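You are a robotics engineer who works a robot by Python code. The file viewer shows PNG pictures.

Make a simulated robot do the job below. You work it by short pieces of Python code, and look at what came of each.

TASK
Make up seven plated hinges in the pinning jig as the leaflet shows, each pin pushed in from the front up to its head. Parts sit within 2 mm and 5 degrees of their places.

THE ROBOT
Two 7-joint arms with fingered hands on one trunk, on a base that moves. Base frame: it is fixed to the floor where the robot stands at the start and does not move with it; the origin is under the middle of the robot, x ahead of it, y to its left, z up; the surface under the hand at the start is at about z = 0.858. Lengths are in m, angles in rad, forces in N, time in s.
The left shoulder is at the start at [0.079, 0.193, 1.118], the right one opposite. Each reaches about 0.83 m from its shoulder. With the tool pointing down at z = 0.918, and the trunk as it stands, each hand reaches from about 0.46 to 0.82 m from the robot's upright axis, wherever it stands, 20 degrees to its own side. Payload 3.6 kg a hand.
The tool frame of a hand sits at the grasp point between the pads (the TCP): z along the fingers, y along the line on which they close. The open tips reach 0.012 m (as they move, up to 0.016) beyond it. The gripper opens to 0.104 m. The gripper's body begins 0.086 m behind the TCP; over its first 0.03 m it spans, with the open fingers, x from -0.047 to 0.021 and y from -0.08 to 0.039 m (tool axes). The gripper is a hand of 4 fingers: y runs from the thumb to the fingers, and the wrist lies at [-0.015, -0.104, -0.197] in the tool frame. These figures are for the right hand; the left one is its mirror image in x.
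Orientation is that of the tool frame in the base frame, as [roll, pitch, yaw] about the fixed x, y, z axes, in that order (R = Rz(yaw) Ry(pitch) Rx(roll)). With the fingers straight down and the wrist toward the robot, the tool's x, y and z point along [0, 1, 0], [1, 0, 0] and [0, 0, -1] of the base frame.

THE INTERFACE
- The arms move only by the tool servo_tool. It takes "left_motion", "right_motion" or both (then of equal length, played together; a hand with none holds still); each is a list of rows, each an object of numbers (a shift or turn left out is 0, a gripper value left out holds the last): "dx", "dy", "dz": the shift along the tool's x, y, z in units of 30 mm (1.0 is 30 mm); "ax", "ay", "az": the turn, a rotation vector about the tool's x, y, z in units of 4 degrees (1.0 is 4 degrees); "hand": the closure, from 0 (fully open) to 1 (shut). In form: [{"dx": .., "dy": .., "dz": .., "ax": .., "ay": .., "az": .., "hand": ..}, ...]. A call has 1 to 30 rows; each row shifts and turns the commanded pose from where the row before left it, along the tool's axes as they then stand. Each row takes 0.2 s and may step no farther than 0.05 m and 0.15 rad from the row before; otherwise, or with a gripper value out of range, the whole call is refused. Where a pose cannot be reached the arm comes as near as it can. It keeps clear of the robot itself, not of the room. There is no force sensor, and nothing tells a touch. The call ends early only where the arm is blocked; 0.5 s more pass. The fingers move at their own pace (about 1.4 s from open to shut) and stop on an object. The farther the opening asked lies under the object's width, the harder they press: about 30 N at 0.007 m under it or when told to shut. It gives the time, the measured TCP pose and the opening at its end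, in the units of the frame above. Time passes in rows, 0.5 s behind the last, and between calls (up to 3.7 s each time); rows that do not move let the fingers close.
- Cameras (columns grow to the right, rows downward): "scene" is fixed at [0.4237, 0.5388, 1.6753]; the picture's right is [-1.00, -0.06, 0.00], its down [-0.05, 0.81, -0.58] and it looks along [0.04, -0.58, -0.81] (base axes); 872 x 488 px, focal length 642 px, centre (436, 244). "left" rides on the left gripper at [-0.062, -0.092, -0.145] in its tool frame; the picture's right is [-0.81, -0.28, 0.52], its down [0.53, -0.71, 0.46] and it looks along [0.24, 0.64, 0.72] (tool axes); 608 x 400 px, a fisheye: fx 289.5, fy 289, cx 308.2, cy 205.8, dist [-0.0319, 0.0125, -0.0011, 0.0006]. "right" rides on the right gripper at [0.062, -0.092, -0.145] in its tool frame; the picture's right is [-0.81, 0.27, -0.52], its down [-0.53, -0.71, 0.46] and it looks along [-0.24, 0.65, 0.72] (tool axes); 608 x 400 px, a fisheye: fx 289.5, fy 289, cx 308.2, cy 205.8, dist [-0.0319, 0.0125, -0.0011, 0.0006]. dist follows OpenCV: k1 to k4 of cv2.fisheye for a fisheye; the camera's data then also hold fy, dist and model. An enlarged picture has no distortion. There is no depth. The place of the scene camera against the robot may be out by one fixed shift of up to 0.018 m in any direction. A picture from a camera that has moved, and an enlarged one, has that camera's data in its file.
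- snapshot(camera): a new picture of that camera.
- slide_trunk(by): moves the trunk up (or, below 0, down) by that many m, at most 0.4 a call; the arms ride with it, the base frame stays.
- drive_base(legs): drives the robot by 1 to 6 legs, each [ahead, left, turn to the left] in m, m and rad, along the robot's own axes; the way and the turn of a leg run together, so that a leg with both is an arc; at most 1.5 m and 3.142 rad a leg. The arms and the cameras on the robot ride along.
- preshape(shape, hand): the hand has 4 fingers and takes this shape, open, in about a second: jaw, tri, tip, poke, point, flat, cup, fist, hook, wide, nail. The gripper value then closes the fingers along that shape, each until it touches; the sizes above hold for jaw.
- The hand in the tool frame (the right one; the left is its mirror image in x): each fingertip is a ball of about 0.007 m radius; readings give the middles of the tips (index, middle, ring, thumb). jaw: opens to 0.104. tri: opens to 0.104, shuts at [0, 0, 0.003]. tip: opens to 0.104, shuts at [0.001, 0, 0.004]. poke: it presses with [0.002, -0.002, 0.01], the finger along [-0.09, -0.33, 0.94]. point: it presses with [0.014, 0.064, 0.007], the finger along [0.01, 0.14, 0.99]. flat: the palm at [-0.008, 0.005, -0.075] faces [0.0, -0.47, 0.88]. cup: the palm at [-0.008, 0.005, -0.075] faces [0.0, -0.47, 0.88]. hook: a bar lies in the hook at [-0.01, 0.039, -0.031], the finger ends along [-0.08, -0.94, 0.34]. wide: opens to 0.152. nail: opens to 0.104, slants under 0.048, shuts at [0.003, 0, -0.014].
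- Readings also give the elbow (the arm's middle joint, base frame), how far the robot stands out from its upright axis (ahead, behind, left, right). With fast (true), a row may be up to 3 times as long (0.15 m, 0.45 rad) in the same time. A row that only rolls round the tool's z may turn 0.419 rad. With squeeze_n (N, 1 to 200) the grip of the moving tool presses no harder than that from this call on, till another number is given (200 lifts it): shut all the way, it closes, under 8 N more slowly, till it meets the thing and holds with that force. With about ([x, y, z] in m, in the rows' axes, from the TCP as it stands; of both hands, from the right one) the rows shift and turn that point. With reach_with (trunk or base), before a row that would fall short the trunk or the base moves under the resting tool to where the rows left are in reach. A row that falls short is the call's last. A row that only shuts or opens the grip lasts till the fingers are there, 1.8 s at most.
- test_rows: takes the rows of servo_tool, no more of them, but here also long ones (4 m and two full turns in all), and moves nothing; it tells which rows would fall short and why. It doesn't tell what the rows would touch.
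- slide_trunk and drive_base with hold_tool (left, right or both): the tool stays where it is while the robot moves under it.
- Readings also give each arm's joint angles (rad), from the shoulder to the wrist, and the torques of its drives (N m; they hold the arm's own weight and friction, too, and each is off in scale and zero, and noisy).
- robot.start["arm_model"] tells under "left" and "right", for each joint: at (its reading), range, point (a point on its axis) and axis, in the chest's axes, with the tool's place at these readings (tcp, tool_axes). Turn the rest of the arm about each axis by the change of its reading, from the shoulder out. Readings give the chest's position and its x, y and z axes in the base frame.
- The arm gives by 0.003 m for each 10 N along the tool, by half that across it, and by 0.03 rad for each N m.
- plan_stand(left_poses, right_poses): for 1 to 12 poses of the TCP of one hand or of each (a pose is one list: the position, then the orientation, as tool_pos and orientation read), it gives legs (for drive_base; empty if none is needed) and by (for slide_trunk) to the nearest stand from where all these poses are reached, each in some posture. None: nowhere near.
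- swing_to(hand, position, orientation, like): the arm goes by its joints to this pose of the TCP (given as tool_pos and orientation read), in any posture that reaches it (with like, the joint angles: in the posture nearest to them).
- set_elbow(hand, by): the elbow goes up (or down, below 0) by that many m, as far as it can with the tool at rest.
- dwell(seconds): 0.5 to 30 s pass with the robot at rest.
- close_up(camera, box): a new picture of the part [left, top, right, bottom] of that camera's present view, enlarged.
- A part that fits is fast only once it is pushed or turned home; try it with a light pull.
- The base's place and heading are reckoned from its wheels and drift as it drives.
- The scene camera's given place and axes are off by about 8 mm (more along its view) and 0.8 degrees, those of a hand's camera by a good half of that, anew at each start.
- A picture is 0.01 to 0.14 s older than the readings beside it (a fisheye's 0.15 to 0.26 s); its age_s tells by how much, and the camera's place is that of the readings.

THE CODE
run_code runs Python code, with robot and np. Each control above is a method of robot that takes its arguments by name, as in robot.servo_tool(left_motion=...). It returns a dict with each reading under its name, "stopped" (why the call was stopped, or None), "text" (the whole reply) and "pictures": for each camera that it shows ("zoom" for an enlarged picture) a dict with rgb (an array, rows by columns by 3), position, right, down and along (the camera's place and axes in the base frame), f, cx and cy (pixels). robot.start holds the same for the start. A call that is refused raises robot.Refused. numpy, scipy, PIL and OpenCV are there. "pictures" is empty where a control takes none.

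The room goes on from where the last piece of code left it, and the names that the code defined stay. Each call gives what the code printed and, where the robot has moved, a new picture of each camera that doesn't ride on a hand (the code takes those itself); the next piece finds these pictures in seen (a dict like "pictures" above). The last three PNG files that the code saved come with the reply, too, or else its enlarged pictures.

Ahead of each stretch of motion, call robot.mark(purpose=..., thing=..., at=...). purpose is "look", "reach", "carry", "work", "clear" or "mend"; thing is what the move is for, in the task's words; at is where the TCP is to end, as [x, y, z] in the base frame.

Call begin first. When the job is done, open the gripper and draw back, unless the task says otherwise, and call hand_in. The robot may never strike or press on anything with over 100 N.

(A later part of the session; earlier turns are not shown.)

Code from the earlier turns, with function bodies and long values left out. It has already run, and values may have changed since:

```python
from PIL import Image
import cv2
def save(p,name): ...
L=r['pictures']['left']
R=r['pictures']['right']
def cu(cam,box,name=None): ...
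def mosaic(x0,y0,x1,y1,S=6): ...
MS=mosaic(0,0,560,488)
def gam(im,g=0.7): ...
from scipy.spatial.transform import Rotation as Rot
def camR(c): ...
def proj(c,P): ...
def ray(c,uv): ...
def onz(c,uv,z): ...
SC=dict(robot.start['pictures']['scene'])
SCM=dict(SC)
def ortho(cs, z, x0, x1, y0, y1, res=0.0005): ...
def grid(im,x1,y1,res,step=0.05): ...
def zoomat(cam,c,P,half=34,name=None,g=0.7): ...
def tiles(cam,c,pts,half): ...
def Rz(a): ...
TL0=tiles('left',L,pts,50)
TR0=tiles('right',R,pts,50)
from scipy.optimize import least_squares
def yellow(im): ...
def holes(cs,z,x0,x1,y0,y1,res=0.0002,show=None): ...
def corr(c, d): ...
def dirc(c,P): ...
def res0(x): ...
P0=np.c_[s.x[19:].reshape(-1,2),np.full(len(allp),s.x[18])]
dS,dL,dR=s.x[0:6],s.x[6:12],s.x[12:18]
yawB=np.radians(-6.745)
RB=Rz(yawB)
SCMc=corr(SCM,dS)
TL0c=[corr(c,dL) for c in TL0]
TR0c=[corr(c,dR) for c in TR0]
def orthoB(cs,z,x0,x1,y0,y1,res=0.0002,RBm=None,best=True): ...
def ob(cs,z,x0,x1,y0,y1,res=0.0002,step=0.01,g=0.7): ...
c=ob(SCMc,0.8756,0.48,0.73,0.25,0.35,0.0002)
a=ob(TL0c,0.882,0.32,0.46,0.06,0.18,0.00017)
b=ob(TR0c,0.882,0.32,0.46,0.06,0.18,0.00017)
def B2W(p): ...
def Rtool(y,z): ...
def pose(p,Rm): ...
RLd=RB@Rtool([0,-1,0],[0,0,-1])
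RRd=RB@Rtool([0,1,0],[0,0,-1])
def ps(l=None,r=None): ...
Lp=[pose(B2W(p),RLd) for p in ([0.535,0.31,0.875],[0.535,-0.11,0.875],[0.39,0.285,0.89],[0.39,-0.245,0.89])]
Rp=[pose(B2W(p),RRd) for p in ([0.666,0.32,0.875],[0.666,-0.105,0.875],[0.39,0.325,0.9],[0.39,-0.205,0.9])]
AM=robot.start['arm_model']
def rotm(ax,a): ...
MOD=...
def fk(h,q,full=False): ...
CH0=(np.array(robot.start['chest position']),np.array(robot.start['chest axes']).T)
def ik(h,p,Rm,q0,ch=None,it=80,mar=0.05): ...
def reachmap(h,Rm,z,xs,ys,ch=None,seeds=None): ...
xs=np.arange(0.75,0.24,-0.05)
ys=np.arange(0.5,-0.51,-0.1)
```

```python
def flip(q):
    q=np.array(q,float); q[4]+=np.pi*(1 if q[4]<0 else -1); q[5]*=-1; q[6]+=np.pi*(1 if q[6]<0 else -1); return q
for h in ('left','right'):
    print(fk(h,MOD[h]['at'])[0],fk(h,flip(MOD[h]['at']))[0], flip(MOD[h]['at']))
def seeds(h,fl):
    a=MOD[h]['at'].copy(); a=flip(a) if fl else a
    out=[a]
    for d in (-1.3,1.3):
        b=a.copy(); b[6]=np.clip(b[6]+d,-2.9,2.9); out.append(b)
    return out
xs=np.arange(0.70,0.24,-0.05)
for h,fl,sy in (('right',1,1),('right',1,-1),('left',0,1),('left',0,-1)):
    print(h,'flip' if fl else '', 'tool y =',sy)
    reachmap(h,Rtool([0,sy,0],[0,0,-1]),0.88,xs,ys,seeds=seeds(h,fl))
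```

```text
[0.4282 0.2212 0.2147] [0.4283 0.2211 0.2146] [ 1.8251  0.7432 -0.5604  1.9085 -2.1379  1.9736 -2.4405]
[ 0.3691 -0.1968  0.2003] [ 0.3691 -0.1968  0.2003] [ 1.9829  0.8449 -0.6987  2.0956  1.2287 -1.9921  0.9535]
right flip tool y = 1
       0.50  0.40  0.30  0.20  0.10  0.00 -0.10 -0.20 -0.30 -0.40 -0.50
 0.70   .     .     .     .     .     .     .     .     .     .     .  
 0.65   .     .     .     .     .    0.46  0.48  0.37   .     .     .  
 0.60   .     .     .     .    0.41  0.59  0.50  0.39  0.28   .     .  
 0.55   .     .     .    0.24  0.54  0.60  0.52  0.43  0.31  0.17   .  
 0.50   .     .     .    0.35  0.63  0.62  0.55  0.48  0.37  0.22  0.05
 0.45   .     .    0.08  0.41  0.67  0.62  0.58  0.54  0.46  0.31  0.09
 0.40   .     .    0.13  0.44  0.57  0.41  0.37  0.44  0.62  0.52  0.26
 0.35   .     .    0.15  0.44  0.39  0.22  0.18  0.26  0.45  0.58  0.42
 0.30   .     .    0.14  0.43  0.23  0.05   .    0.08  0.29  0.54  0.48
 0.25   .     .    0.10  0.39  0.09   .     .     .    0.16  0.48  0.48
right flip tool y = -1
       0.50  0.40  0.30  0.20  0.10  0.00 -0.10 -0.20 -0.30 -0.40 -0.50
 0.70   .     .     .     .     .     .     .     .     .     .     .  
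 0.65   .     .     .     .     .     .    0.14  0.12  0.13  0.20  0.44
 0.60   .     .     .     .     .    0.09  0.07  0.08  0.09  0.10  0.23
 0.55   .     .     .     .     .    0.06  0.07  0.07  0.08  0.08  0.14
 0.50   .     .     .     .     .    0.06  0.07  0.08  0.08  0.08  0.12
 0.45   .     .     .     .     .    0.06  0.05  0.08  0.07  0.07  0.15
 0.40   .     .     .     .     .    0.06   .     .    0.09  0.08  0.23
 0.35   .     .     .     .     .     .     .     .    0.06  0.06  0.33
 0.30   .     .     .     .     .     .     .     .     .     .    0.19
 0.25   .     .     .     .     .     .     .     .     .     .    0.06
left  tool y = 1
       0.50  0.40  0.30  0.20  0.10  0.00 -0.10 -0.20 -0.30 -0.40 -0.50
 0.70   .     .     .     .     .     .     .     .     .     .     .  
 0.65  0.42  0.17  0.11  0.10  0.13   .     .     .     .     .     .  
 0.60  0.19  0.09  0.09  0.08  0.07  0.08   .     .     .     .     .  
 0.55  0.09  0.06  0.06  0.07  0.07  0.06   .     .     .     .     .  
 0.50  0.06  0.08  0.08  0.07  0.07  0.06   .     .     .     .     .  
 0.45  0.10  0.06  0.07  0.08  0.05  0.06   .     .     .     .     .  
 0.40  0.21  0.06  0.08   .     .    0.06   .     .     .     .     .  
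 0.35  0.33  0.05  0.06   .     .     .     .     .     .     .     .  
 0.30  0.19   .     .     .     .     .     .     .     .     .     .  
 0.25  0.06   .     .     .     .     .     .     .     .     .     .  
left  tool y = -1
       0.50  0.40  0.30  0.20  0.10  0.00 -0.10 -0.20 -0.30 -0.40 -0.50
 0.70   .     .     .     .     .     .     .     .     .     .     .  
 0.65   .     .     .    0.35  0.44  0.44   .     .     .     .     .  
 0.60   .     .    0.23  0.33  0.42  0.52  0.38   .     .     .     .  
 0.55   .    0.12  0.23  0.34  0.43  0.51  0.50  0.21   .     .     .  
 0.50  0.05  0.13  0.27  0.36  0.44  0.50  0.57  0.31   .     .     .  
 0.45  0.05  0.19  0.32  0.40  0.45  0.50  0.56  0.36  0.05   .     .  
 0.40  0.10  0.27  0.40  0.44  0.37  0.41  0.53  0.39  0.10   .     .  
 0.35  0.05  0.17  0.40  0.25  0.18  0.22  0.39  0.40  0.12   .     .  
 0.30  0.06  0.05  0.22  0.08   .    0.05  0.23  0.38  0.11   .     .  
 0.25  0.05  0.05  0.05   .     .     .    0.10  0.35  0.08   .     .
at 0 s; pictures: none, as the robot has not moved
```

```python
robot.mark(purpose='reach',thing='hinge leaves',at=[0.5386,0.2215,1.0868])
o=robot.preshape(shape='tri',hand='left'); print(o['text'])
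o=robot.preshape(shape='nail',hand='right')
o=robot.servo_tool(left_motion=[{'hand':0.5}],right_motion=[{'hand':0.68}]); print(o['text'], o['pictures'].keys())
ST=o
z=zoomat('scene',corr(SC,dS),np.array(o['right_tool_pos'])+[0,0,0.02],41,'a.png')
z=zoomat('scene',corr(SC,dS),np.array(o['left_tool_pos'])+[0,0,0.02],41,'b.png')
z=zoomat('right',R,np.array(o['right_tool_pos'])+[0,0,0.012],65,'c.png')
```

```text
time_s: 0.9
left_tool_pos: [0.5386, 0.2215, 1.0869]
left_orientation: [-3.142, -0.001, 1.57]
left_grip_width: 0.102
left_shape: tri
left_fingertips: [[-0.0091, 0.0576, 0.0029], [0.0091, 0.0586, 0.0034], [0.0252, -0.0076, -0.0506], [0.0001, -0.0587, 0.0015]]
left_joint angles: [1.826, 0.744, -0.56, 1.909, 1.004, -1.974, 0.702]
left_joint torques: [13.22, 1.86, 5.15, -0.31, -0.39, 0.39, 0.09]
left_elbow: [0.3143, 0.3932, 1.07]
right_tool_pos: [0.4816, -0.1969, 1.1044]
right_orientation: [3.141, 0.0, 1.571]
right_grip_width: 0.1037
right_shape: jaw
right_fingertips: [[0.0056, 0.0572, 0.0029], [-0.0104, 0.0587, 0.0042], [-0.028, 0.0596, 0.0], [0.0002, -0.0591, 0.002]]
right_joint angles: [1.983, 0.845, -0.698, 2.096, -1.913, 1.991, -2.189]
right_joint torques: [11.57, 0.25, 4.6, -0.42, -0.3, -0.53, 0.08]
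right_elbow: [0.2989, -0.4151, 1.107]
trunk travel left (down, up): [-0.35, 0.186]
robot x, y, heading: [-0.0038, 0.0024, 0.005]
stands out: [0.615, 0.273, 0.471, 0.491]
chest position: [0.0618, 0.0001, 1.1281]
chest axes: [[0.8515, 0.0, -0.5243], [0.0, 1.0, 0.0], [0.5243, 0.0, 0.8515]]
time_s: 3.9
left_tool_pos: [0.5386, 0.2215, 1.0868]
left_orientation: [-3.142, -0.001, 1.57]
left_grip_width: 0.0517
left_shape: tri
left_fingertips: [[-0.009, 0.0333, 0.0043], [0.0096, 0.0327, 0.0039], [0.0255, -0.0075, -0.0559], [-0.0003, -0.0345, 0.0034]]
left_joint angles: [1.826, 0.744, -0.56, 1.909, 1.004, -1.974, 0.702]
left_joint torques: [13.47, 1.96, 5.45, -0.25, -0.38, 0.41, 0.08]
left_elbow: [0.3143, 0.3932, 1.07]
right_tool_pos: [0.4817, -0.1969, 1.1044]
right_orientation: [3.141, 0.0, 1.571]
right_grip_width: 0.0335
right_shape: nail
right_fingertips: [[0.0021, 0.0237, -0.0151], [-0.0086, -0.0044, -0.0476], [-0.0265, -0.007, -0.0551], [0.002, -0.0244, -0.0151]]
right_joint angles: [1.983, 0.845, -0.698, 2.096, -1.913, 1.991, -2.189]
right_joint torques: [12.05, 0.54, 4.88, -0.43, -0.26, -0.58, 0.06]
right_elbow: [0.2989, -0.4151, 1.107]
left joints allow a turn about the tool's z of: [2.094, -2.269]
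right joints allow a turn about the tool's z of: [1.92, -0.698]
trunk travel left (down, up): [-0.35, 0.186]
robot x, y, heading: [-0.0038, 0.0024, 0.005]
stands out: [0.606, 0.273, 0.471, 0.491]
chest position: [0.0618, 0.0001, 1.1281]
chest axes: [[0.8515, 0.0, -0.5243], [0.0, 1.0, 0.0], [0.5243, 0.0, 0.8515]] dict_keys([])
at 4 s; pictures: scene, a.png, b.png, c.png
```

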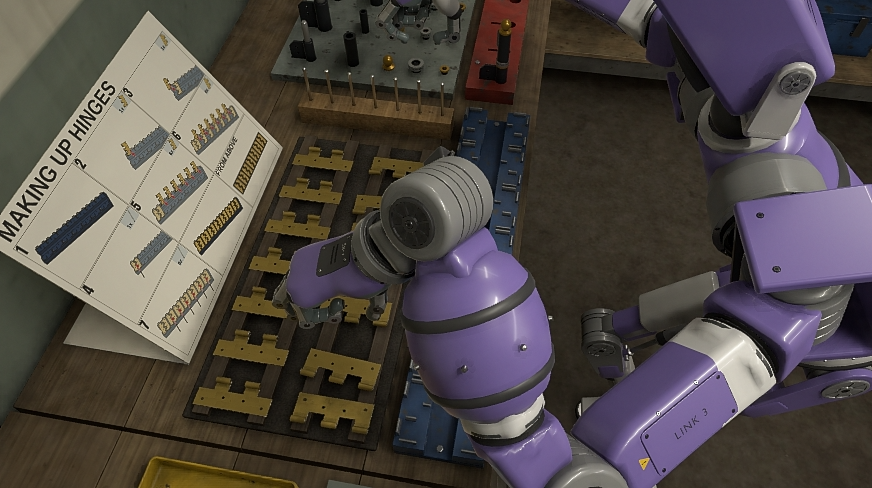

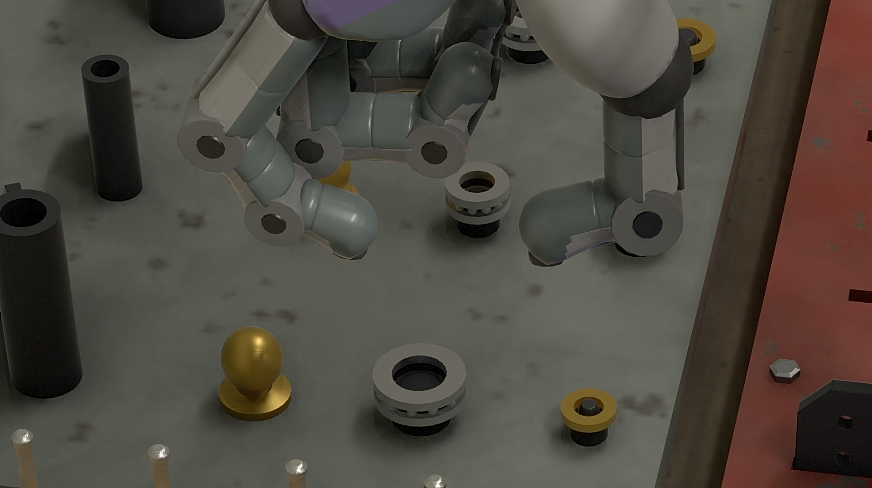

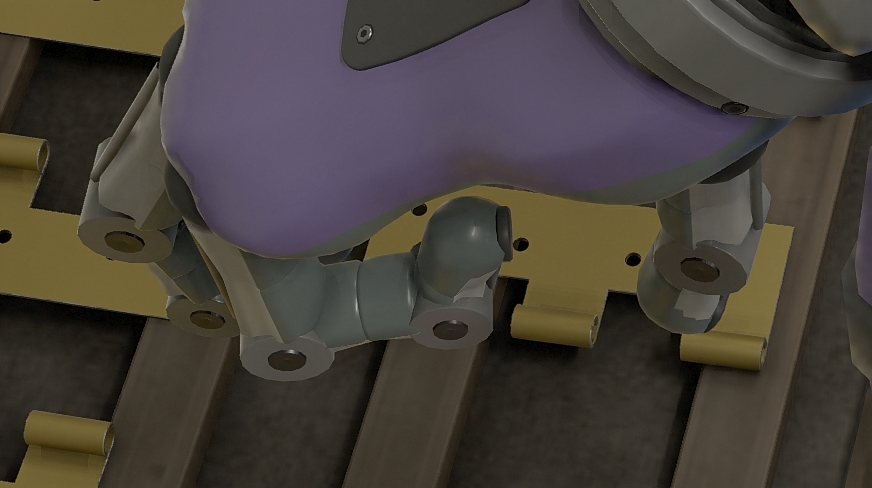

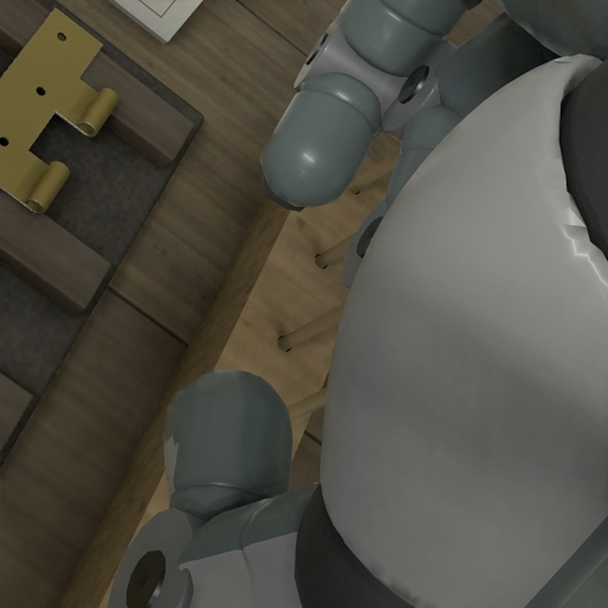

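```python
def toolR(o,h): return Rot.from_euler('xyz',o[h+'_orientation']).as_matrix()
def planeview(cs,org,ex,ey,u0,u1,v0,v1,res):
    us=np.arange(u0,u1,res); vs=np.arange(v0,v1,res); U,V=np.meshgrid(us,vs)
    P=np.asarray(org)+U[...,None]*np.asarray(ex)+V[...,None]*np.asarray(ey)
    out=np.zeros(U.shape+(3,),np.uint8)
    if isinstance(cs,dict): cs=[cs]
    for c in sorted(cs,key=lambda c:c['f']):
        uv=proj(c,P).astype(np.float32); h,w=c['rgb'].shape[:2]
        m=(uv[...,0]>=0)&(uv[...,0]<w-1)&(uv[...,1]>=0)&(uv[...,1]<h-1)
        im=cv2.remap(c['rgb'],uv[...,0],uv[...,1],cv2.INTER_CUBIC); out[m]=im[m]
    out=gam(out)
    for u in np.arange(np.ceil(u0/0.01)*0.01,u1,0.01):
        a=int((u-u0)/res); cv2.line(out,(a,0),(a,10),(255,255,0),1); cv2.putText(out,'%d'%round(u*1000),(a-10,24),0,0.45,(255,255,0),1)
    for v in np.arange(np.ceil(v0/0.01)*0.01,v1,0.01):
        a=int((v-v0)/res); cv2.line(out,(0,a),(10,a),(255,255,0),1); cv2.putText(out,'%d'%round(v*1000),(12,a+4),0,0.45,(255,255,0),1)
    return out
z=corr(zoomat('scene',corr(SC,dS),np.array(ST['right_tool_pos'])+[0,0,0.02],41),dS)
Rt=toolR(ST,'right'); im=planeview(z,np.array(ST['right_tool_pos'])+Rt[:,0]*0.002,Rt[:,1],Rt[:,2],-0.07,0.07,-0.07,0.01,0.00012)
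for t in ST['right_fingertips']:
    cv2.circle(im,(int((t[1]+0.07)/0.00012),int((t[2]+0.07)/0.00012)),int(0.007/0.00012),(255,0,0),1)
Image.fromarray(im).save('a.png')
z=corr(zoomat('left',L,np.array(ST['left_tool_pos'])+[0,0,0.012],80),dL); im=gam(z['rgb']).copy()
Rt=toolR(ST,'left')
for t in ST['left_fingertips']:
    P=np.array(ST['left_tool_pos'])+Rt@t; u,v=proj(z,P); cv2.circle(im,(int(u),int(v)),int(0.007*z['f']/np.linalg.norm(P-z['position'])),(255,0,0),1)
Image.fromarray(im).save('b.png')
z=corr(zoomat('right',R,np.array(ST['right_tool_pos'])+[0,0,0.012],65),dR); im=gam(z['rgb']).copy()
Rt=toolR(ST,'right')
for t in ST['right_fingertips']:
    P=np.array(ST['right_tool_pos'])+Rt@t; u,v=proj(z,P); cv2.circle(im,(int(u),int(v)),int(0.007*z['f']/np.linalg.norm(P-z['position'])),(255,0,0),1)
Image.fromarray(im).save('c.png')
```

```text
at 4 s; pictures: a.png, b.png, c.png
```

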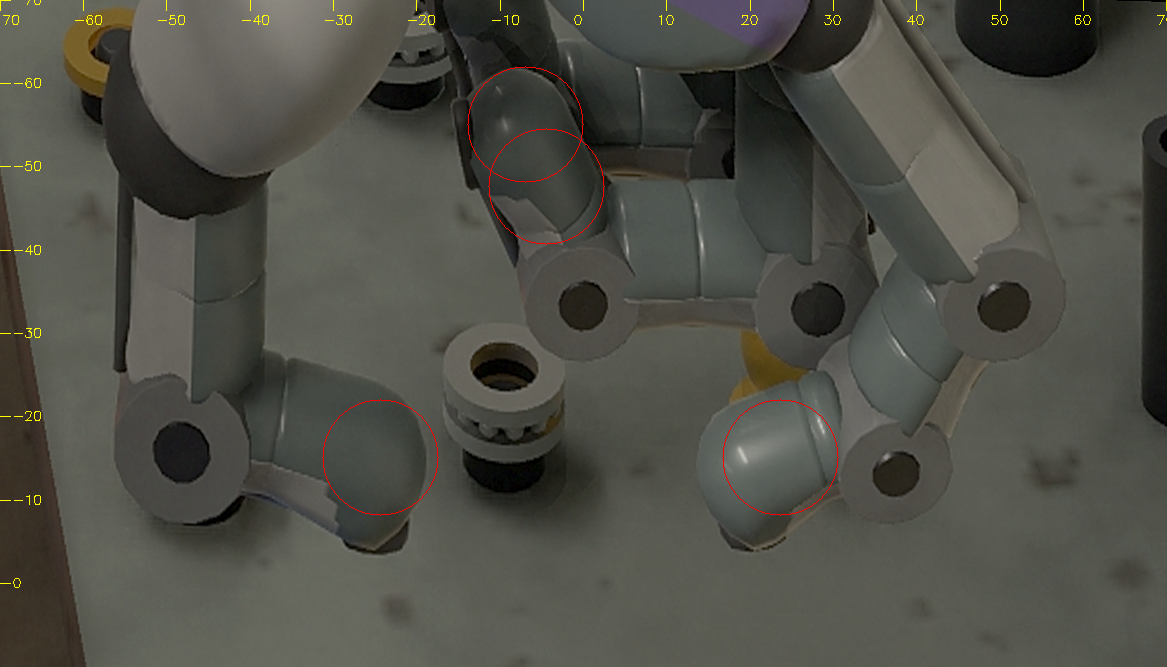

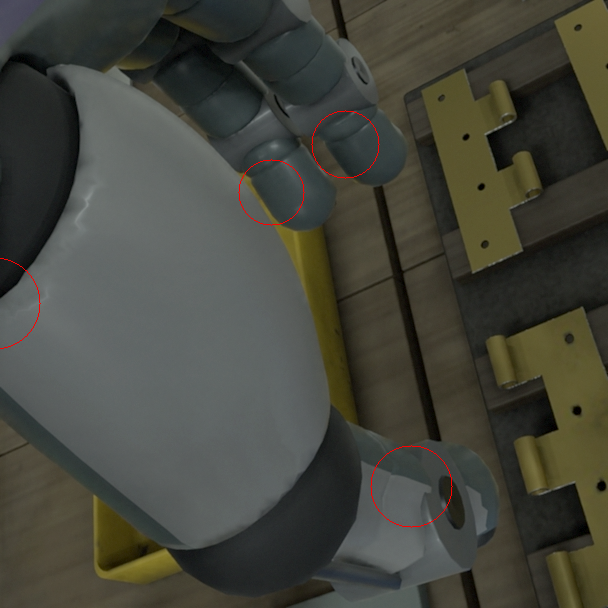

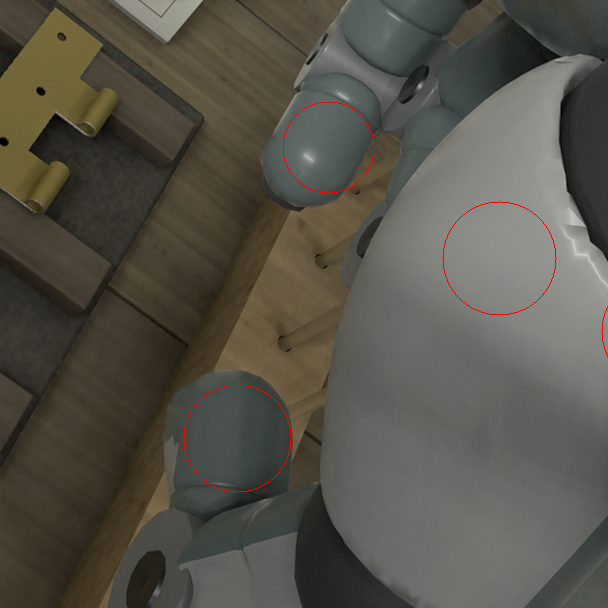

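```python
def tri(rays):
    A=np.zeros((3,3)); b=np.zeros(3)
    for o,d in rays:
        M=np.eye(3)-np.outer(d,d); A+=M; b+=M@o
    p=np.linalg.solve(A,b); return p,[np.linalg.norm(np.cross(p-o,d)) for o,d in rays]
def RY(c,uv): return (c['position'],ray(c,uv))
zR=z  # right close-up (corrected)
heads=[(952,203),(812,187),(671,172),(532,156),(395,142),(259,126),(123,111)]
hol=[(954,391),(819,375),(686,360),(554,345),(423,330),(293,314),(164,299)]
heads=[(u+1700,v+300) for u,v in heads]; hol=[(u+1700,v+300) for u,v in hol]
for uv in ((284,343),(321,260)):
    for j,h in enumerate(hol):
        p,e=tri([RY(SCMc,h),RY(zR,uv)])
        if e[0]<0.004: print(uv,j,RB.T@p,e)
# nearest head in the right ortho picture (1444,677), made with uncorrected camera
Pw=np.array([0.78-677*0.00045,0.32-1444*0.00045,0.875]); Rc=corr(R,dR); d=camR(Rc)@dirc(R,Pw)
p,e=tri([RY(SCMc,heads[0]),(Rc['position'],d)]); print('head0',RB.T@p,e)
zh=p[2]
for h in heads: print(RB.T@onz(SCMc,h,zh))
```

```text
(284, 343) 4 [ 0.642  -0.2275  0.8955] [np.float64(3.297725805191553e-05), np.float64(3.297725805194395e-05)]
(321, 260) 5 [ 0.6811 -0.2273  0.8961] [np.float64(3.400306396586621e-05), np.float64(3.400306396572299e-05)]
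head0 [ 0.4854 -0.2294  0.9627] [np.float64(0.0003046016679135099), np.float64(0.00030433043328650185)]
[ 0.4857 -0.2296  0.9627]
[ 0.5247 -0.2298  0.9627]
[ 0.5642 -0.2295  0.9627]
[ 0.6036 -0.2298  0.9627]
[ 0.6425 -0.2293  0.9627]
[ 0.6817 -0.2297  0.9627]
[ 0.7211 -0.2297  0.9627]
at 4 s; pictures: none, as the robot has not moved
```

```python
def Rx(a): return Rot.from_euler('x',a).as_matrix()
def Ry(a): return Rot.from_euler('y',a).as_matrix()
RLn=Rtool([0,-1,0],[0,0,-1])   # left natural, bench axes
def Rins(tau,roll): return Rx(np.radians(roll))@Ry(-np.radians(tau))@RLn
def Rpick(tau,az): return Rz(np.radians(az))@Ry(np.radians(tau))@Rtool([0,1,0],[1,0,0])
print(Rins(20,0).T@[1,0,0], Rpick(20,-60).T@[0,0,-1])
qL=ik('left',[0.5,0.2,0.9],RLn,MOD['left']['at'])[0]; print(qL)
def rm(h,Rm,z,xs,ys,q0): 
    reachmap(h,Rm,z,xs,ys,seeds=[q0])
ys2=np.arange(0.3,-0.35,-0.1)
for tau,roll in ((0,0),(20,0),(20,-20),(20,-40),(0,-30)):
    print('ins',tau,roll,Rins(tau,roll)[:,2]); rm('left',Rins(tau,roll),0.895,[0.35,0.3,0.25,0.2],ys2,qL)
for tau,az in ((20,-30),(20,-60),(20,-90)):
    print('pick',tau,az); rm('left',Rpick(tau,az),0.945,[0.8,0.75,0.7,0.6,0.5,0.4],[-0.1,-0.15,-0.2,-0.25,-0.3],qL)
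```

```text
[0.9397 0.     0.342 ] [0.9397 0.     0.342 ]
[ 1.3936  0.7841 -0.5268  1.6483  1.6278 -1.6787 -0.9305]
ins 0 0 [ 0.  0. -1.]
       0.30  0.20  0.10 -0.00 -0.10 -0.20 -0.30
 0.35  0.44  0.25  0.17  0.22  0.39  0.36  0.08
 0.30  0.29  0.08   .     .    0.23  0.35  0.07
 0.25  0.15   .     .     .    0.09  0.31  0.05
 0.20   .     .     .     .     .    0.25   .  
ins 20 0 [ 0.342   0.     -0.9397]
       0.30  0.20  0.10 -0.00 -0.10 -0.20 -0.30
 0.35  0.24   .     .     .    0.18  0.36  0.08
 0.30  0.11   .     .     .     .    0.31  0.05
 0.25   .     .     .     .     .    0.24   .  
 0.20   .     .     .     .     .    0.15   .  
ins 20 -20 [ 0.342  -0.3214 -0.883 ]
       0.30  0.20  0.10 -0.00 -0.10 -0.20 -0.30
 0.35  0.44  0.17   .     .    0.09  0.32  0.23
 0.30  0.33   .     .     .     .    0.20  0.21
 0.25  0.24   .     .     .     .    0.10  0.18
 0.20  0.18   .     .     .     .     .    0.13
ins 20 -40 [ 0.342  -0.604  -0.7198]
       0.30  0.20  0.10 -0.00 -0.10 -0.20 -0.30
 0.35  0.52  0.35  0.15  0.07  0.13  0.31  0.31
 0.30  0.43  0.23   .     .     .    0.18  0.32
 0.25  0.32  0.14   .     .     .    0.09  0.32
 0.20  0.21  0.08   .     .     .     .    0.32
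ins 0 -30 [ 0.    -0.5   -0.866]
       0.30  0.20  0.10 -0.00 -0.10 -0.20 -0.30
 0.35  0.46  0.46  0.29  0.23  0.30  0.48  0.29
 0.30  0.38  0.31  0.12  0.06  0.13  0.33  0.30
 0.25  0.26  0.18   .     .     .    0.20  0.29
 0.20  0.14  0.07   .     .     .    0.09  0.27
pick 20 -30
      -0.10 -0.15 -0.20 -0.25 -0.30
 0.80  0.05   .     .     .     .  
 0.75  0.05  0.05   .     .     .  
 0.70  0.05  0.05  0.05   .     .  
 0.60  0.05  0.05  0.05   .     .  
 0.50  0.05  0.05  0.05   .     .  
 0.40  0.05  0.05  0.05   .     .  
pick 20 -60
      -0.10 -0.15 -0.20 -0.25 -0.30
 0.80  0.15  0.05   .     .     .  
 0.75  0.15  0.05  0.05   .     .  
 0.70  0.16  0.05  0.05  0.05   .  
 0.60  0.16  0.05  0.05  0.05  0.05
 0.50  0.17  0.05  0.05  0.05  0.05
 0.40  0.05  0.06  0.05  0.05  0.05
pick 20 -90
      -0.10 -0.15 -0.20 -0.25 -0.30
 0.80   .     .     .     .     .  
 0.75  0.37  0.24   .     .     .  
 0.70  0.51  0.39  0.27  0.12   .  
 0.60  0.62  0.48  0.35  0.21  0.08
 0.50  0.43  0.50  0.36  0.22  0.08
 0.40  0.09  0.18  0.29  0.22  0.09
at 4 s; pictures: none, as the robot has not moved
```

```python
# end-face profiles seen by the scene camera: rectify on vertical planes y=const (back stops) 
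a=ob(SCMc,0.889,0.325,0.46,-0.29,-0.17,0.00015); b=ob(TR0c,0.889,0.325,0.46,-0.29,-0.17,0.00015)
Image.fromarray(np.hstack([a,b])).save('a.png')
a=ob(TL0c,0.889,0.325,0.46,0.24,0.36,0.00015); b=ob(SCMc,0.889,0.325,0.46,0.24,0.36,0.00015)
Image.fromarray(np.hstack([a,b])).save('b.png')
Image.fromarray(cv2.resize(gam(MS[2400:2760,2330:2600]),None,fx=3,fy=3,interpolation=cv2.INTER_CUBIC)).save('c.png')
```

```text
at 4 s; pictures: a.png, b.png, c.png
```

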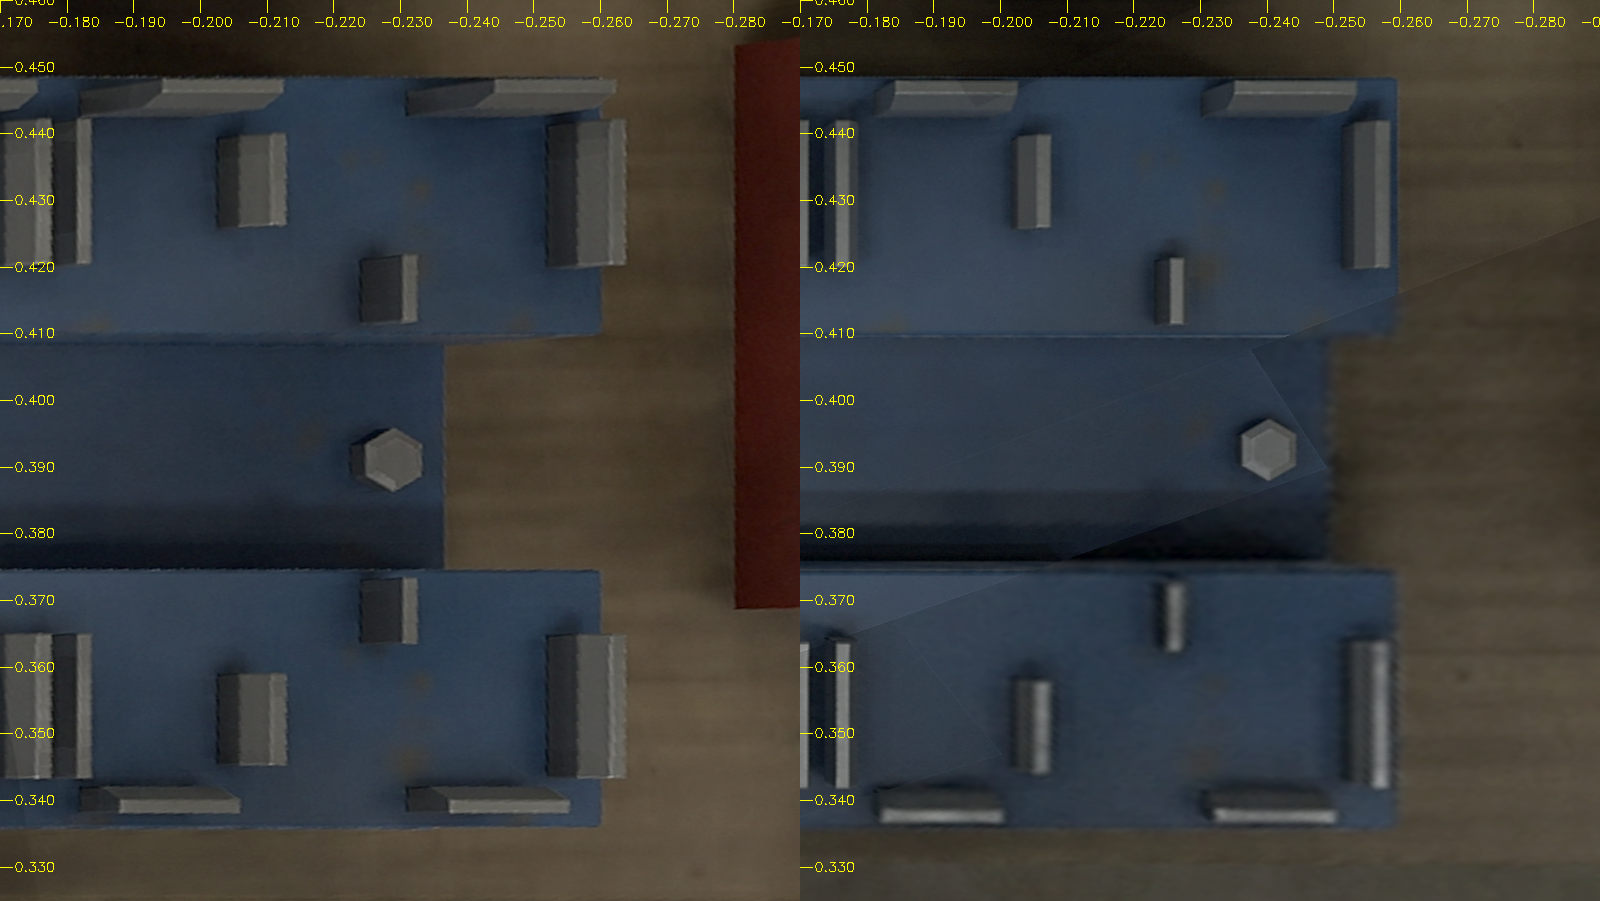

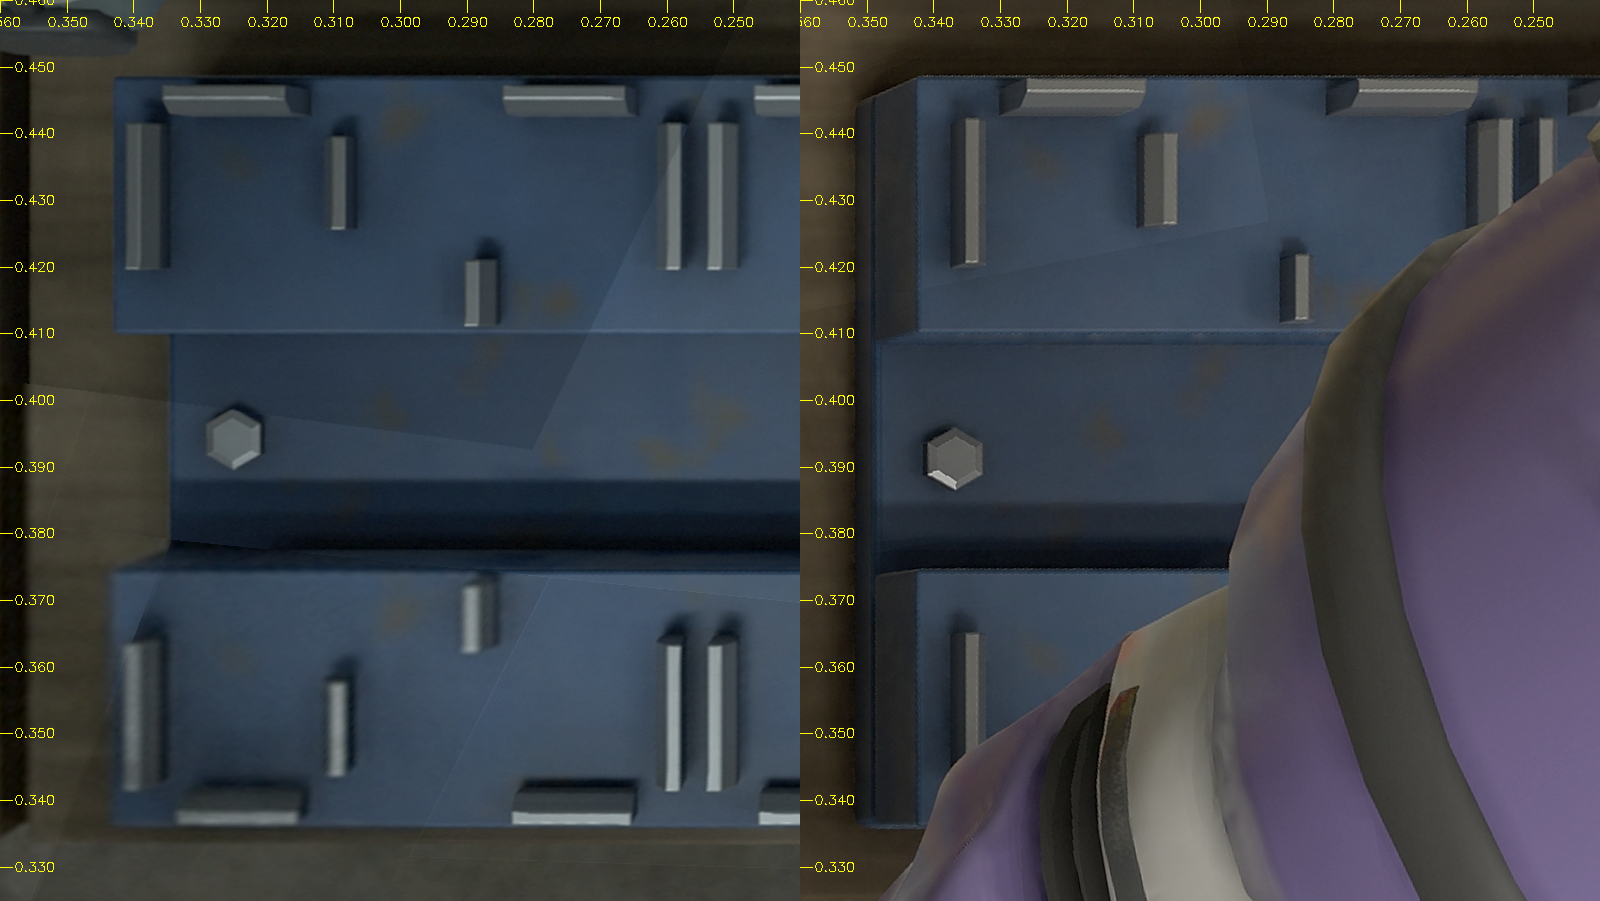

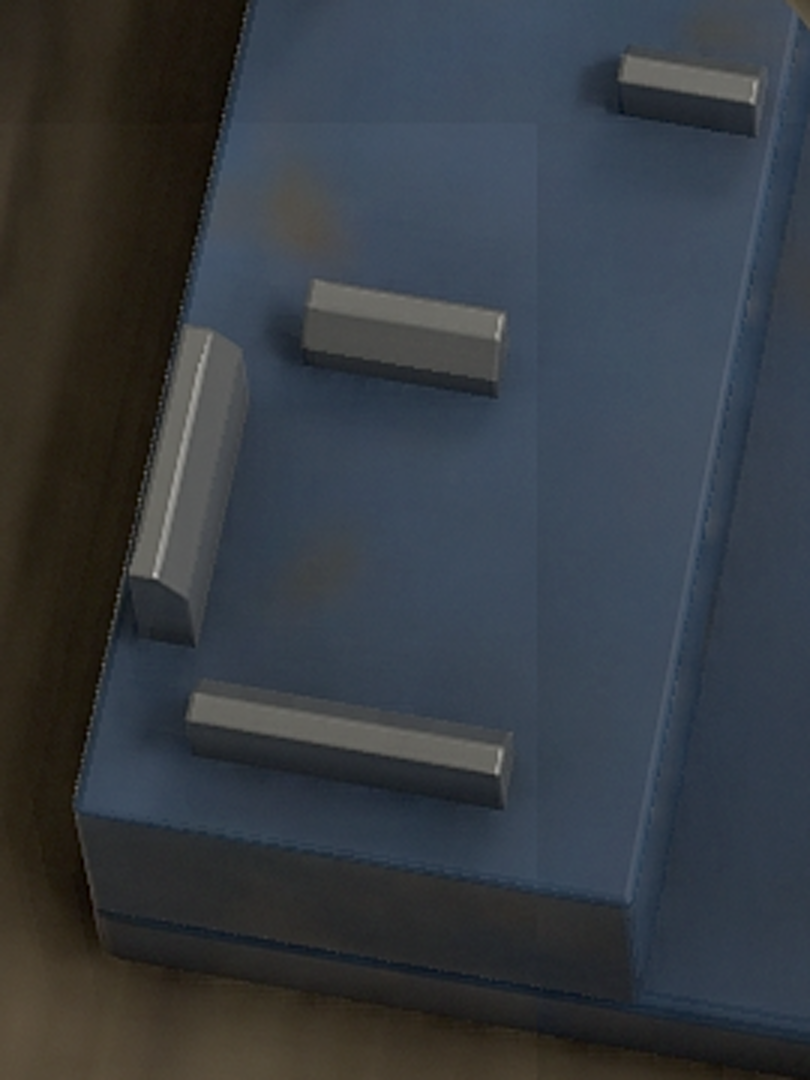

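```python
from scipy.spatial import ConvexHull
JP=dict(pitch=0.0853,yo=0.0371,yi=0.0122,xe=0.0503,t_o=0.004,t_i=0.003,t_e=0.004,h_o=0.0075,h_i=0.0075,h_s=0.007,h_b=0.0125,h_f=0.006,
        xo0=0.0280,xo1=0.0498,xi0=0.0335,xi1=0.0475,xs0=0.0192,xs1=0.0292,ye0=0.0160,ye1=0.0340,cw=0.002,ch=0.004)
def prism(axis,a0,a1,face,sgn,t,h,cw,ch):
    # runs along axis from a0 to a1; nest-side face at 'face', body towards sgn
    prof=[(face,0),(face,h-ch),(face+sgn*cw,h),(face+sgn*t,h),(face+sgn*t,0)]
    V=[]
    for a in (a0,a1):
        for u,z in prof: V.append((a,u,z) if axis=='x' else (u,a,z))
    return np.array(V)
def nesty(k,p=None): return (3-k)*(p or JP)['pitch']
def jigparts(p=None):
    p=p or JP; out=[]
    for k in range(7):
        y=nesty(k,p)
        for sx in (1,-1):
            for sy in (1,-1):
                out.append(prism('x',sx*p['xo0'],sx*p['xo1'],y+sy*p['yo'],sy,p['t_o'],p['h_o'],p['cw'],p['ch']))
                out.append(prism('y',y+sy*p['ye0'],y+sy*p['ye1'],sx*p['xe'],sx,p['t_e'],p['h_b'] if sx>0 else p['h_f'],p['cw'],p['ch']))
            out.append(prism('x',sx*p['xi0'],sx*p['xi1'],y+p['yi'],-1,p['t_i'],p['h_i'],p['cw'],p['ch']))
            out.append(prism('x',sx*p['xs0'],sx*p['xs1'],y-p['yi'],1,p['t_i'],p['h_s'],p['cw'],p['ch']))
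    return np.array(out)
def T_(R_,t): T=np.eye(4); T[:3,:3]=R_; T[:3,3]=t; return T
def ap(T,P): return np.asarray(P)@T[:3,:3].T+T[:3,3]
def inv(T): return T_(T[:3,:3].T,-T[:3,:3].T@T[:3,3])
def dT(d): return T_(Rot.from_rotvec(d[3:]).as_matrix(),d[:3])
def chan(c,kind):
    key='_'+kind
    if key not in c:
        f=c['rgb'].astype(np.float32)
        c[key]=cv2.GaussianBlur({'jig':f[...,0]-f[...,2],'leaf':(f[...,0]+f[...,1])/2-f[...,2]}[kind],(0,0),0.7)
    return c[key]
def silh(c,T,parts,step=0.0015,others=None,pad=2.0):
    # samples (part,i,j,t), normals on the outline of a union of convex parts
    h,w=c['rgb'].shape[:2]; hulls=[]; 
    for n,V in enumerate(parts):
        W_=ap(T,V)
        if ((W_-c['position'])@c['along']).min()<0.02: continue
        uv=proj(c,W_)
        if uv[:,0].max()<0 or uv[:,0].min()>w or uv[:,1].max()<0 or uv[:,1].min()>h: continue
        H_=ConvexHull(uv); hulls.append((n,uv,H_))
    eqs=[(n,H_.equations) for n,uv,H_ in hulls]
    for W_ in (others or []):
        if ((W_-c['position'])@c['along']).min()>0.02: eqs.append((-1,ConvexHull(proj(c,W_)).equations))
    S=[]
    for n,uv,H_ in hulls:
        V=parts[n]
        for (i,j),e in zip(H_.simplices,H_.equations):
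            Lm=np.linalg.norm(V[i]-V[j])
            if Lm<0.0025 or np.linalg.norm(uv[i]-uv[j])<5: continue
            m=max(1,int((Lm-0.0012)/step)); 
            for t in (np.arange(m)+0.5)/m*(1-0.0012/Lm)+0.0006/Lm:
                q=uv[i]*(1-t)+uv[j]*t; S.append((n,i,j,t,e[0],e[1],q[0],q[1]))
    if not S: return np.zeros((0,8))
    S=np.array(S); ok=(S[:,6]>8)&(S[:,6]<w-9)&(S[:,7]>8)&(S[:,7]<h-9)
    Qp=S[:,6:8]+S[:,4:6]*pad
    for n,E in eqs:
        ins=((Qp@E[:,:2].T+E[:,2]).max(1)<pad*0.5)&(S[:,0]!=n); ok&=~ins
    return S[ok]
def search(c,kind,q,n,rng):
    im=chan(c,kind); ts=np.arange(-rng-3,rng+3.01,0.5)
    U=(q[:,0,None]+n[:,0,None]*ts).astype(np.float32); V=(q[:,1,None]+n[:,1,None]*ts).astype(np.float32)
    pr=cv2.remap(im,U,V,cv2.INTER_LINEAR,borderMode=cv2.BORDER_REPLICATE)
    g=pr[:,:-4]-pr[:,4:]; tg=ts[2:-2]; gi=g[:,4:-4]*np.exp(-0.5*(tg[4:-4]/(rng*1.2))**2); k=gi.argmax(1)+4; I=np.arange(len(q))
    wv=np.stack([np.maximum(g[I,k+d]-0.4*g[I,k],0) for d in range(-4,5)],1); off=tg[k]+0.5*(wv@np.arange(-4,5))/(wv.sum(1)+1e-6)
    vin=pr[I,k+2-5]; vout=pr[I,k+2+5]
    if kind=='jig': ok=(vin>-9)&(vin<12)&(vout<vin-9)&(vout<-10)
    else: ok=(vin>22)&(vout<0.55*vin)
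    ok&=(np.abs(off)<rng)
    return q+n*off[:,None],ok
def SP(parts,S):
    n,i,j=S[:,0].astype(int),S[:,1].astype(int),S[:,2].astype(int)
    if isinstance(parts,np.ndarray): A,B_=parts[n,i],parts[n,j]
    else: A=np.array([parts[a][b] for a,b in zip(n,i)]); B_=np.array([parts[a][b] for a,b in zip(n,j)])
    return A*(1-S[:,3:4])+B_*S[:,3:4]
def measure(cs,T,parts,kind,rngm,others=None):
    M=[]
    for c in cs:
        S=silh(c,T,parts,others=others)
        if len(S)==0: continue
        P=ap(T,SP(parts,S)); sc=c['f']/np.median((P-c['position'])@c['along'])
        tgt,ok=search(c,kind,S[:,6:8],S[:,4:6],max(2.5,rngm*sc))
        if ok.sum(): M.append((c,S[ok],tgt[ok],sc))
    return M
TJ=T_(RB,B2W([0.3924,0.0415,0.8893]))
keys=list(JP)
views=[SCMc]+TL0c+TR0c
for it,rg in enumerate((0.001,0.0007,0.0005)):
    M=measure(views,TJ,jigparts(),'jig',rg)
    def rs(x):
        T=TJ@dT(x[:6]); p={k:JP[k]+x[6+i] for i,k in enumerate(keys)}; parts=jigparts(p)
        return np.concatenate([((proj(c,ap(T,SP(parts,S)))-tg)*S[:,4:6]).sum(1)/sc/0.0001 for c,S,tg,sc in M]+[x[6:]/0.0003])
    s=least_squares(rs,np.zeros(6+len(keys)),loss='soft_l1',x_scale=0.001)
    TJ=TJ@dT(s.x[:6]); JP={k:JP[k]+s.x[6+i] for i,k in enumerate(keys)}
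    print(len(s.fun),np.median(np.abs(s.fun))*0.1,RB.T@TJ[:3,3],np.degrees(Rot.from_matrix(TJ[:3,:3]).as_rotvec()))
print({k:round(v*1000,2) for k,v in JP.items()})
```

```text
2881 0.10708774832361317 [0.3924 0.0418 0.8901] [-0.0116  0.0112 -6.7642]
2898 0.09013006024704294 [0.3923 0.0418 0.8902] [-0.0095  0.0171 -6.7636]
2890 0.08886233795113685 [0.3923 0.0418 0.8902] [-0.0097  0.0185 -6.763 ]
{'pitch': np.float64(85.2), 'yo': np.float64(36.65), 'yi': np.float64(12.72), 'xe': np.float64(50.13), 't_o': np.float64(3.96), 't_i': np.float64(4.0), 't_e': np.float64(4.0), 'h_o': np.float64(7.41), 'h_i': np.float64(6.49), 'h_s': np.float64(6.44), 'h_b': np.float64(13.1), 'h_f': np.float64(7.14), 'xo0': np.float64(27.38), 'xo1': np.float64(49.04), 'xi0': np.float64(33.29), 'xi1': np.float64(47.06), 'xs0': np.float64(19.09), 'xs1': np.float64(28.97), 'ye0': np.float64(15.77), 'ye1': np.float64(33.29), 'cw': np.float64(1.97), 'ch': np.float64(3.4)}
at 4 s; pictures: none, as the robot has not moved
```

```python
LP=dict(xl=0.050,yo=0.0365,yi=0.013,t=0.001,R=0.0039,k1=0.0096,k2=0.0105,k3=0.0297,k4=0.0306,hx1=0.0137,hy1=0.0217,hx2=0.0401,hy2=0.0277,hr=0.0019)
def box(x0,x1,y0,y1,z0,z1): return np.array([(x,y,z) for x in (x0,x1) for y in (y0,y1) for z in (z0,z1)])
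def cyl(x0,x1,R,zc,n=20): 
    a=np.arange(n)*2*np.pi/n; return np.array([(x,R*np.cos(t),zc+R*np.sin(t)) for x in (x0,x1) for t in a])
def leafparts(kind,p=None):
    p=p or LP; sg=-1 if kind==3 else 1
    ks=[(-p['xl'],-p['k4']),(-p['k1'],p['k1']),(p['k4'],p['xl'])] if kind==3 else [(-p['k3'],-p['k2']),(p['k2'],p['k3'])]
    out=[box(-p['xl'],p['xl'],sg*p['yi'],sg*p['yo'],0,p['t'])]
    for a,b in ks: out+= [box(a,b,0,sg*(p['yi']+0.001),0,p['t']),cyl(a,b,p['R'],p['R'])]
    return out
def leafholes(kind,p=None):
    p=p or LP; sg=-1 if kind==3 else 1
    return np.array([(-p['hx2'],sg*p['hy2'],p['t']),(-p['hx1'],sg*p['hy1'],p['t']),(p['hx1'],sg*p['hy1'],p['t']),(p['hx2'],sg*p['hy2'],p['t'])])
def kabsch(A,B_):
    a,b=A.mean(0),B_.mean(0); U,_,Vt=np.linalg.svd((B_-b).T@(A-a)); D=np.diag([1,1,np.linalg.det(U@Vt)]); R_=U@D@Vt; return T_(R_,b-R_@a)
Q=P0@RB; LEAF={}
for kind,sel in ((2,Q[:,0]>0.61),(3,Q[:,0]<0.61)):
    q=Q[sel]; q=q[np.argsort(-q[:,1])].reshape(7,4,3)
    for k in range(7):
        h=q[k][np.argsort(q[k][:,0])]; LEAF[kind,k]=kabsch(leafholes(kind),h@RB.T)
keys=['xl','yo','yi','t','R','k1','k2','k3','k4']
for it,rg in enumerate((0.0008,0.0005)):
    MM={kk:measure(views,T,leafparts(kk[0]),'leaf',rg) for kk,T in LEAF.items()}
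    def rs(x):
        p=dict(LP); p.update({k:LP[k]+x[i] for i,k in enumerate(keys)}); parts={2:leafparts(2,p),3:leafparts(3,p)}
        return np.concatenate([((proj(c,ap(LEAF[kk]@T_(np.eye(3),[0,0,LP['t']-p['t']]),SP(parts[kk[0]],S)))-tg)*S[:,4:6]).sum(1)/sc/0.0001 for kk in MM for c,S,tg,sc in MM[kk]]+[x/0.0003])
    s=least_squares(rs,np.zeros(len(keys)),loss='soft_l1',x_scale=0.001)
    for kk in LEAF: LEAF[kk]=LEAF[kk]@T_(np.eye(3),[0,0,-s.x[3]])
    LP.update({k:LP[k]+s.x[i] for i,k in enumerate(keys)}); print(len(s.fun),np.median(np.abs(s.fun))*0.1)
print({k:round(float(v)*1000,2) for k,v in LP.items()})
LJ={kk:inv(TJ)@T for kk,T in LEAF.items()}
for kk,T in LJ.items(): print(kk,T[:3,3]*1000,np.degrees(Rot.from_matrix(T[:3,:3]).as_rotvec()))
```

```text
23184 0.10586976311466184
24118 0.10316184347164484
{'xl': 49.7, 'yo': 36.27, 'yi': 13.11, 't': 0.07, 'R': 3.46, 'k1': 9.44, 'k2': 10.52, 'k3': 29.27, 'k4': 30.91, 'hx1': 13.7, 'hy1': 21.7, 'hx2': 40.1, 'hy2': 27.7, 'hr': 1.9}
(2, 0) [273.9927 252.4038 -14.5172] [ 0.0108 -0.0179 -0.0411]
(2, 1) [273.9748 181.9197 -14.5305] [ 0.0108 -0.0179 -0.0502]
(2, 2) [273.9936 111.414  -14.5437] [ 0.0108 -0.0179  0.0075]
(2, 3) [274.0448  40.9323 -14.557 ] [ 0.0108 -0.0179  0.0315]
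(2, 4) [274.0532 -29.629  -14.5703] [ 0.0108 -0.0179  0.0003]
(2, 5) [ 274.0795 -100.0859  -14.5835] [ 0.0108 -0.0179  0.0152]
(2, 6) [ 274.1301 -170.6633  -14.5968] [ 0.0108 -0.0179  0.0201]
(3, 0) [141.7851 286.1352 -14.5522] [ 0.0108 -0.0179 -0.025 ]
(3, 1) [148.1169 226.3749 -14.5615] [ 0.0114 -0.0175 -4.1413]
(3, 2) [150.9279 135.8479 -14.5776] [ 0.0106 -0.018   1.1432]
(3, 3) [151.114   62.0768 -14.5915] [ 0.0112 -0.0176 -2.9363]
(3, 4) [141.8841   4.1443 -14.6052] [ 0.0108 -0.0179  0.0113]
(3, 5) [147.8952 -55.2979 -14.6146] [ 0.0101 -0.0183  4.3067]
(3, 6) [ 141.9193 -137.0052  -14.6318] [ 0.0108 -0.0179  0.0335]
at 4 s; pictures: none, as the robot has not moved
```

```python
for kk in LEAF: LEAF[kk]=LEAF[kk]@T_(np.eye(3),[0,0,LP['t']-0.0008])
LP.update(xl=0.0498,yo=0.0364,yi=0.013,t=0.0008,R=0.0037,k1=0.0096,k2=0.0104,k3=0.0294,k4=0.0308)
LJ={kk:inv(TJ)@T for kk,T in LEAF.items()}
PINJ=[ap(inv(TJ),B2W([0.4857+0.0392*k,-0.228,0.9635])) for k in range(7)]
def chest(st): 
    R_=Rz(st[2]); return (R_@CH0[0]+[st[0],st[1],0],R_@CH0[1])
def marg(h,q): return np.min(np.minimum(q-MOD[h]['rng'][:,0],MOD[h]['rng'][:,1]-q))
def feas(T,st,q0=None):
    T=TJ@T; q,e=ik('left',T[:3,3],T[:3,:3],qL if q0 is None else q0,chest(st),it=40,mar=0.1); return e<1e-3
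def gripT(kind): return T_(RLn,[0,(-1 if kind==3 else 1)*0.0163,0.007])
def nestT(k): return T_(np.eye(3),[0,nesty(k),0])
def evalst(st):
    s=''
    for kind in (3,2):
        s+=' L%d:'%kind+''.join('+' if feas(LJ[kind,k]@gripT(kind),st) else '-' for k in range(7))
        s+=' N%d:'%kind+''.join('+' if feas(nestT(k)@gripT(kind),st) else '-' for k in range(7))
    s+=' P:'+''.join('+' if feas(T_(Rpick(20,-90),PINJ[k]-[0,0,0.02]),st) else '-' for k in range(7))
    s+=' I:'+''.join('+' if feas(T_(Rins(20,-25),[-0.14,nesty(k),0.004]),st) and feas(T_(Rins(20,-25),[-0.07,nesty(k),0.004]),st) else '-' for k in range(7))
    return s
for hd in (0,-7,-20):
  for x in (0,0.04,0.08):
    for y in (-0.08,-0.03,0.02):
        print(hd,x,y,evalst((x,y,np.radians(hd))))
```

```text
0 0 -0.08  L3:+++++++ N3:+++++++ L2:------- N2:+++++++ P:+++++++ I:++-----
0 0 -0.03  L3:+++++++ N3:+++++++ L2:------- N2:+++++++ P:++++++- I:++----+
0 0 0.02  L3:+++++++ N3:+++++++ L2:------- N2:+++++++ P:+++++-- I:+-----+
0 0.04 -0.08  L3:+++++++ N3:+++++++ L2:--+++++ N2:+++++++ P:+++++++ I:++-----
0 0.04 -0.03  L3:+++++++ N3:+++++++ L2:--++++- N2:+++++++ P:+++++++ I:+------
0 0.04 0.02  L3:+++++++ N3:+++++++ L2:-++++-- N2:+++++++ P:++++++- I:+-----+
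0 0.08 -0.08  L3:+++++++ N3:+++-+++ L2:-++++++ N2:+++-+++ P:+++++++ I:++-----
0 0.08 -0.03  L3:+++++++ N3:+++++++ L2:+++++++ N2:+++++++ P:+++++++ I:+------
0 0.08 0.02  L3:+++++++ N3:+++++++ L2:++++++- N2:+++++++ P:+++++++ I:+-----+
-7 0 -0.08  L3:+++++++ N3:+++++++ L2:---+++- N2:+++++++ P:+++++++ I:++-----
-7 0 -0.03  L3:+++++++ N3:+++++++ L2:---++-- N2:+++++++ P:+++++++ I:++-----
-7 0 0.02  L3:+++++++ N3:+++++++ L2:------- N2:+++++++ P:++++++- I:+-----+
-7 0.04 -0.08  L3:+++++++ N3:+++++++ L2:-++++++ N2:+++++++ P:+++++++ I:++-----
-7 0.04 -0.03  L3:+++++++ N3:+++++++ L2:-++++++ N2:+++++++ P:+++++++ I:+------
-7 0.04 0.02  L3:+++++++ N3:+++++++ L2:++++++- N2:+++++++ P:+++++++ I:+-----+
-7 0.08 -0.08  L3:+++++++ N3:++---++ L2:+++++++ N2:+++--++ P:+++++++ I:++-----
-7 0.08 -0.03  L3:+++++++ N3:++--+++ L2:+++++++ N2:++---++ P:+++++++ I:+------
-7 0.08 0.02  L3:+++++++ N3:+--++++ L2:+++++++ N2:++--+++ P:+++++++ I:+-----+
-20 0 -0.08  L3:+++++++ N3:+++++++ L2:--+++++ N2:+++++++ P:+++++++ I:++-----
-20 0 -0.03  L3:+++++++ N3:+++++++ L2:-++++++ N2:+++++++ P:+++++++ I:++-----
-20 0 0.02  L3:+++++++ N3:+++++++ L2:-++++++ N2:+++++++ P:+++++++ I:+------
-20 0.04 -0.08  L3:+++++++ N3:++---++ L2:-++++++ N2:+++---+ P:+++++++ I:++-----
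-20 0.04 -0.03  L3:+++++++ N3:++---++ L2:+++++++ N2:++---++ P:+++++++ I:+------
-20 0.04 0.02  L3:+++++++ N3:++--+++ L2:+++++++ N2:++--+++ P:+++++++ I:+------
-20 0.08 -0.08  L3:+++++++ N3:++----+ L2:+++++++ N2:++----+ P:-++++++ I:++-----
-20 0.08 -0.03  L3:+++++++ N3:+----++ L2:+++++++ N2:++----+ P:+++++++ I:+------
-20 0.08 0.02  L3:+++++++ N3:+----++ L2:+++++++ N2:+----++ P:+++++++ I:+------
at 4 s; pictures: none, as the robot has not moved
```

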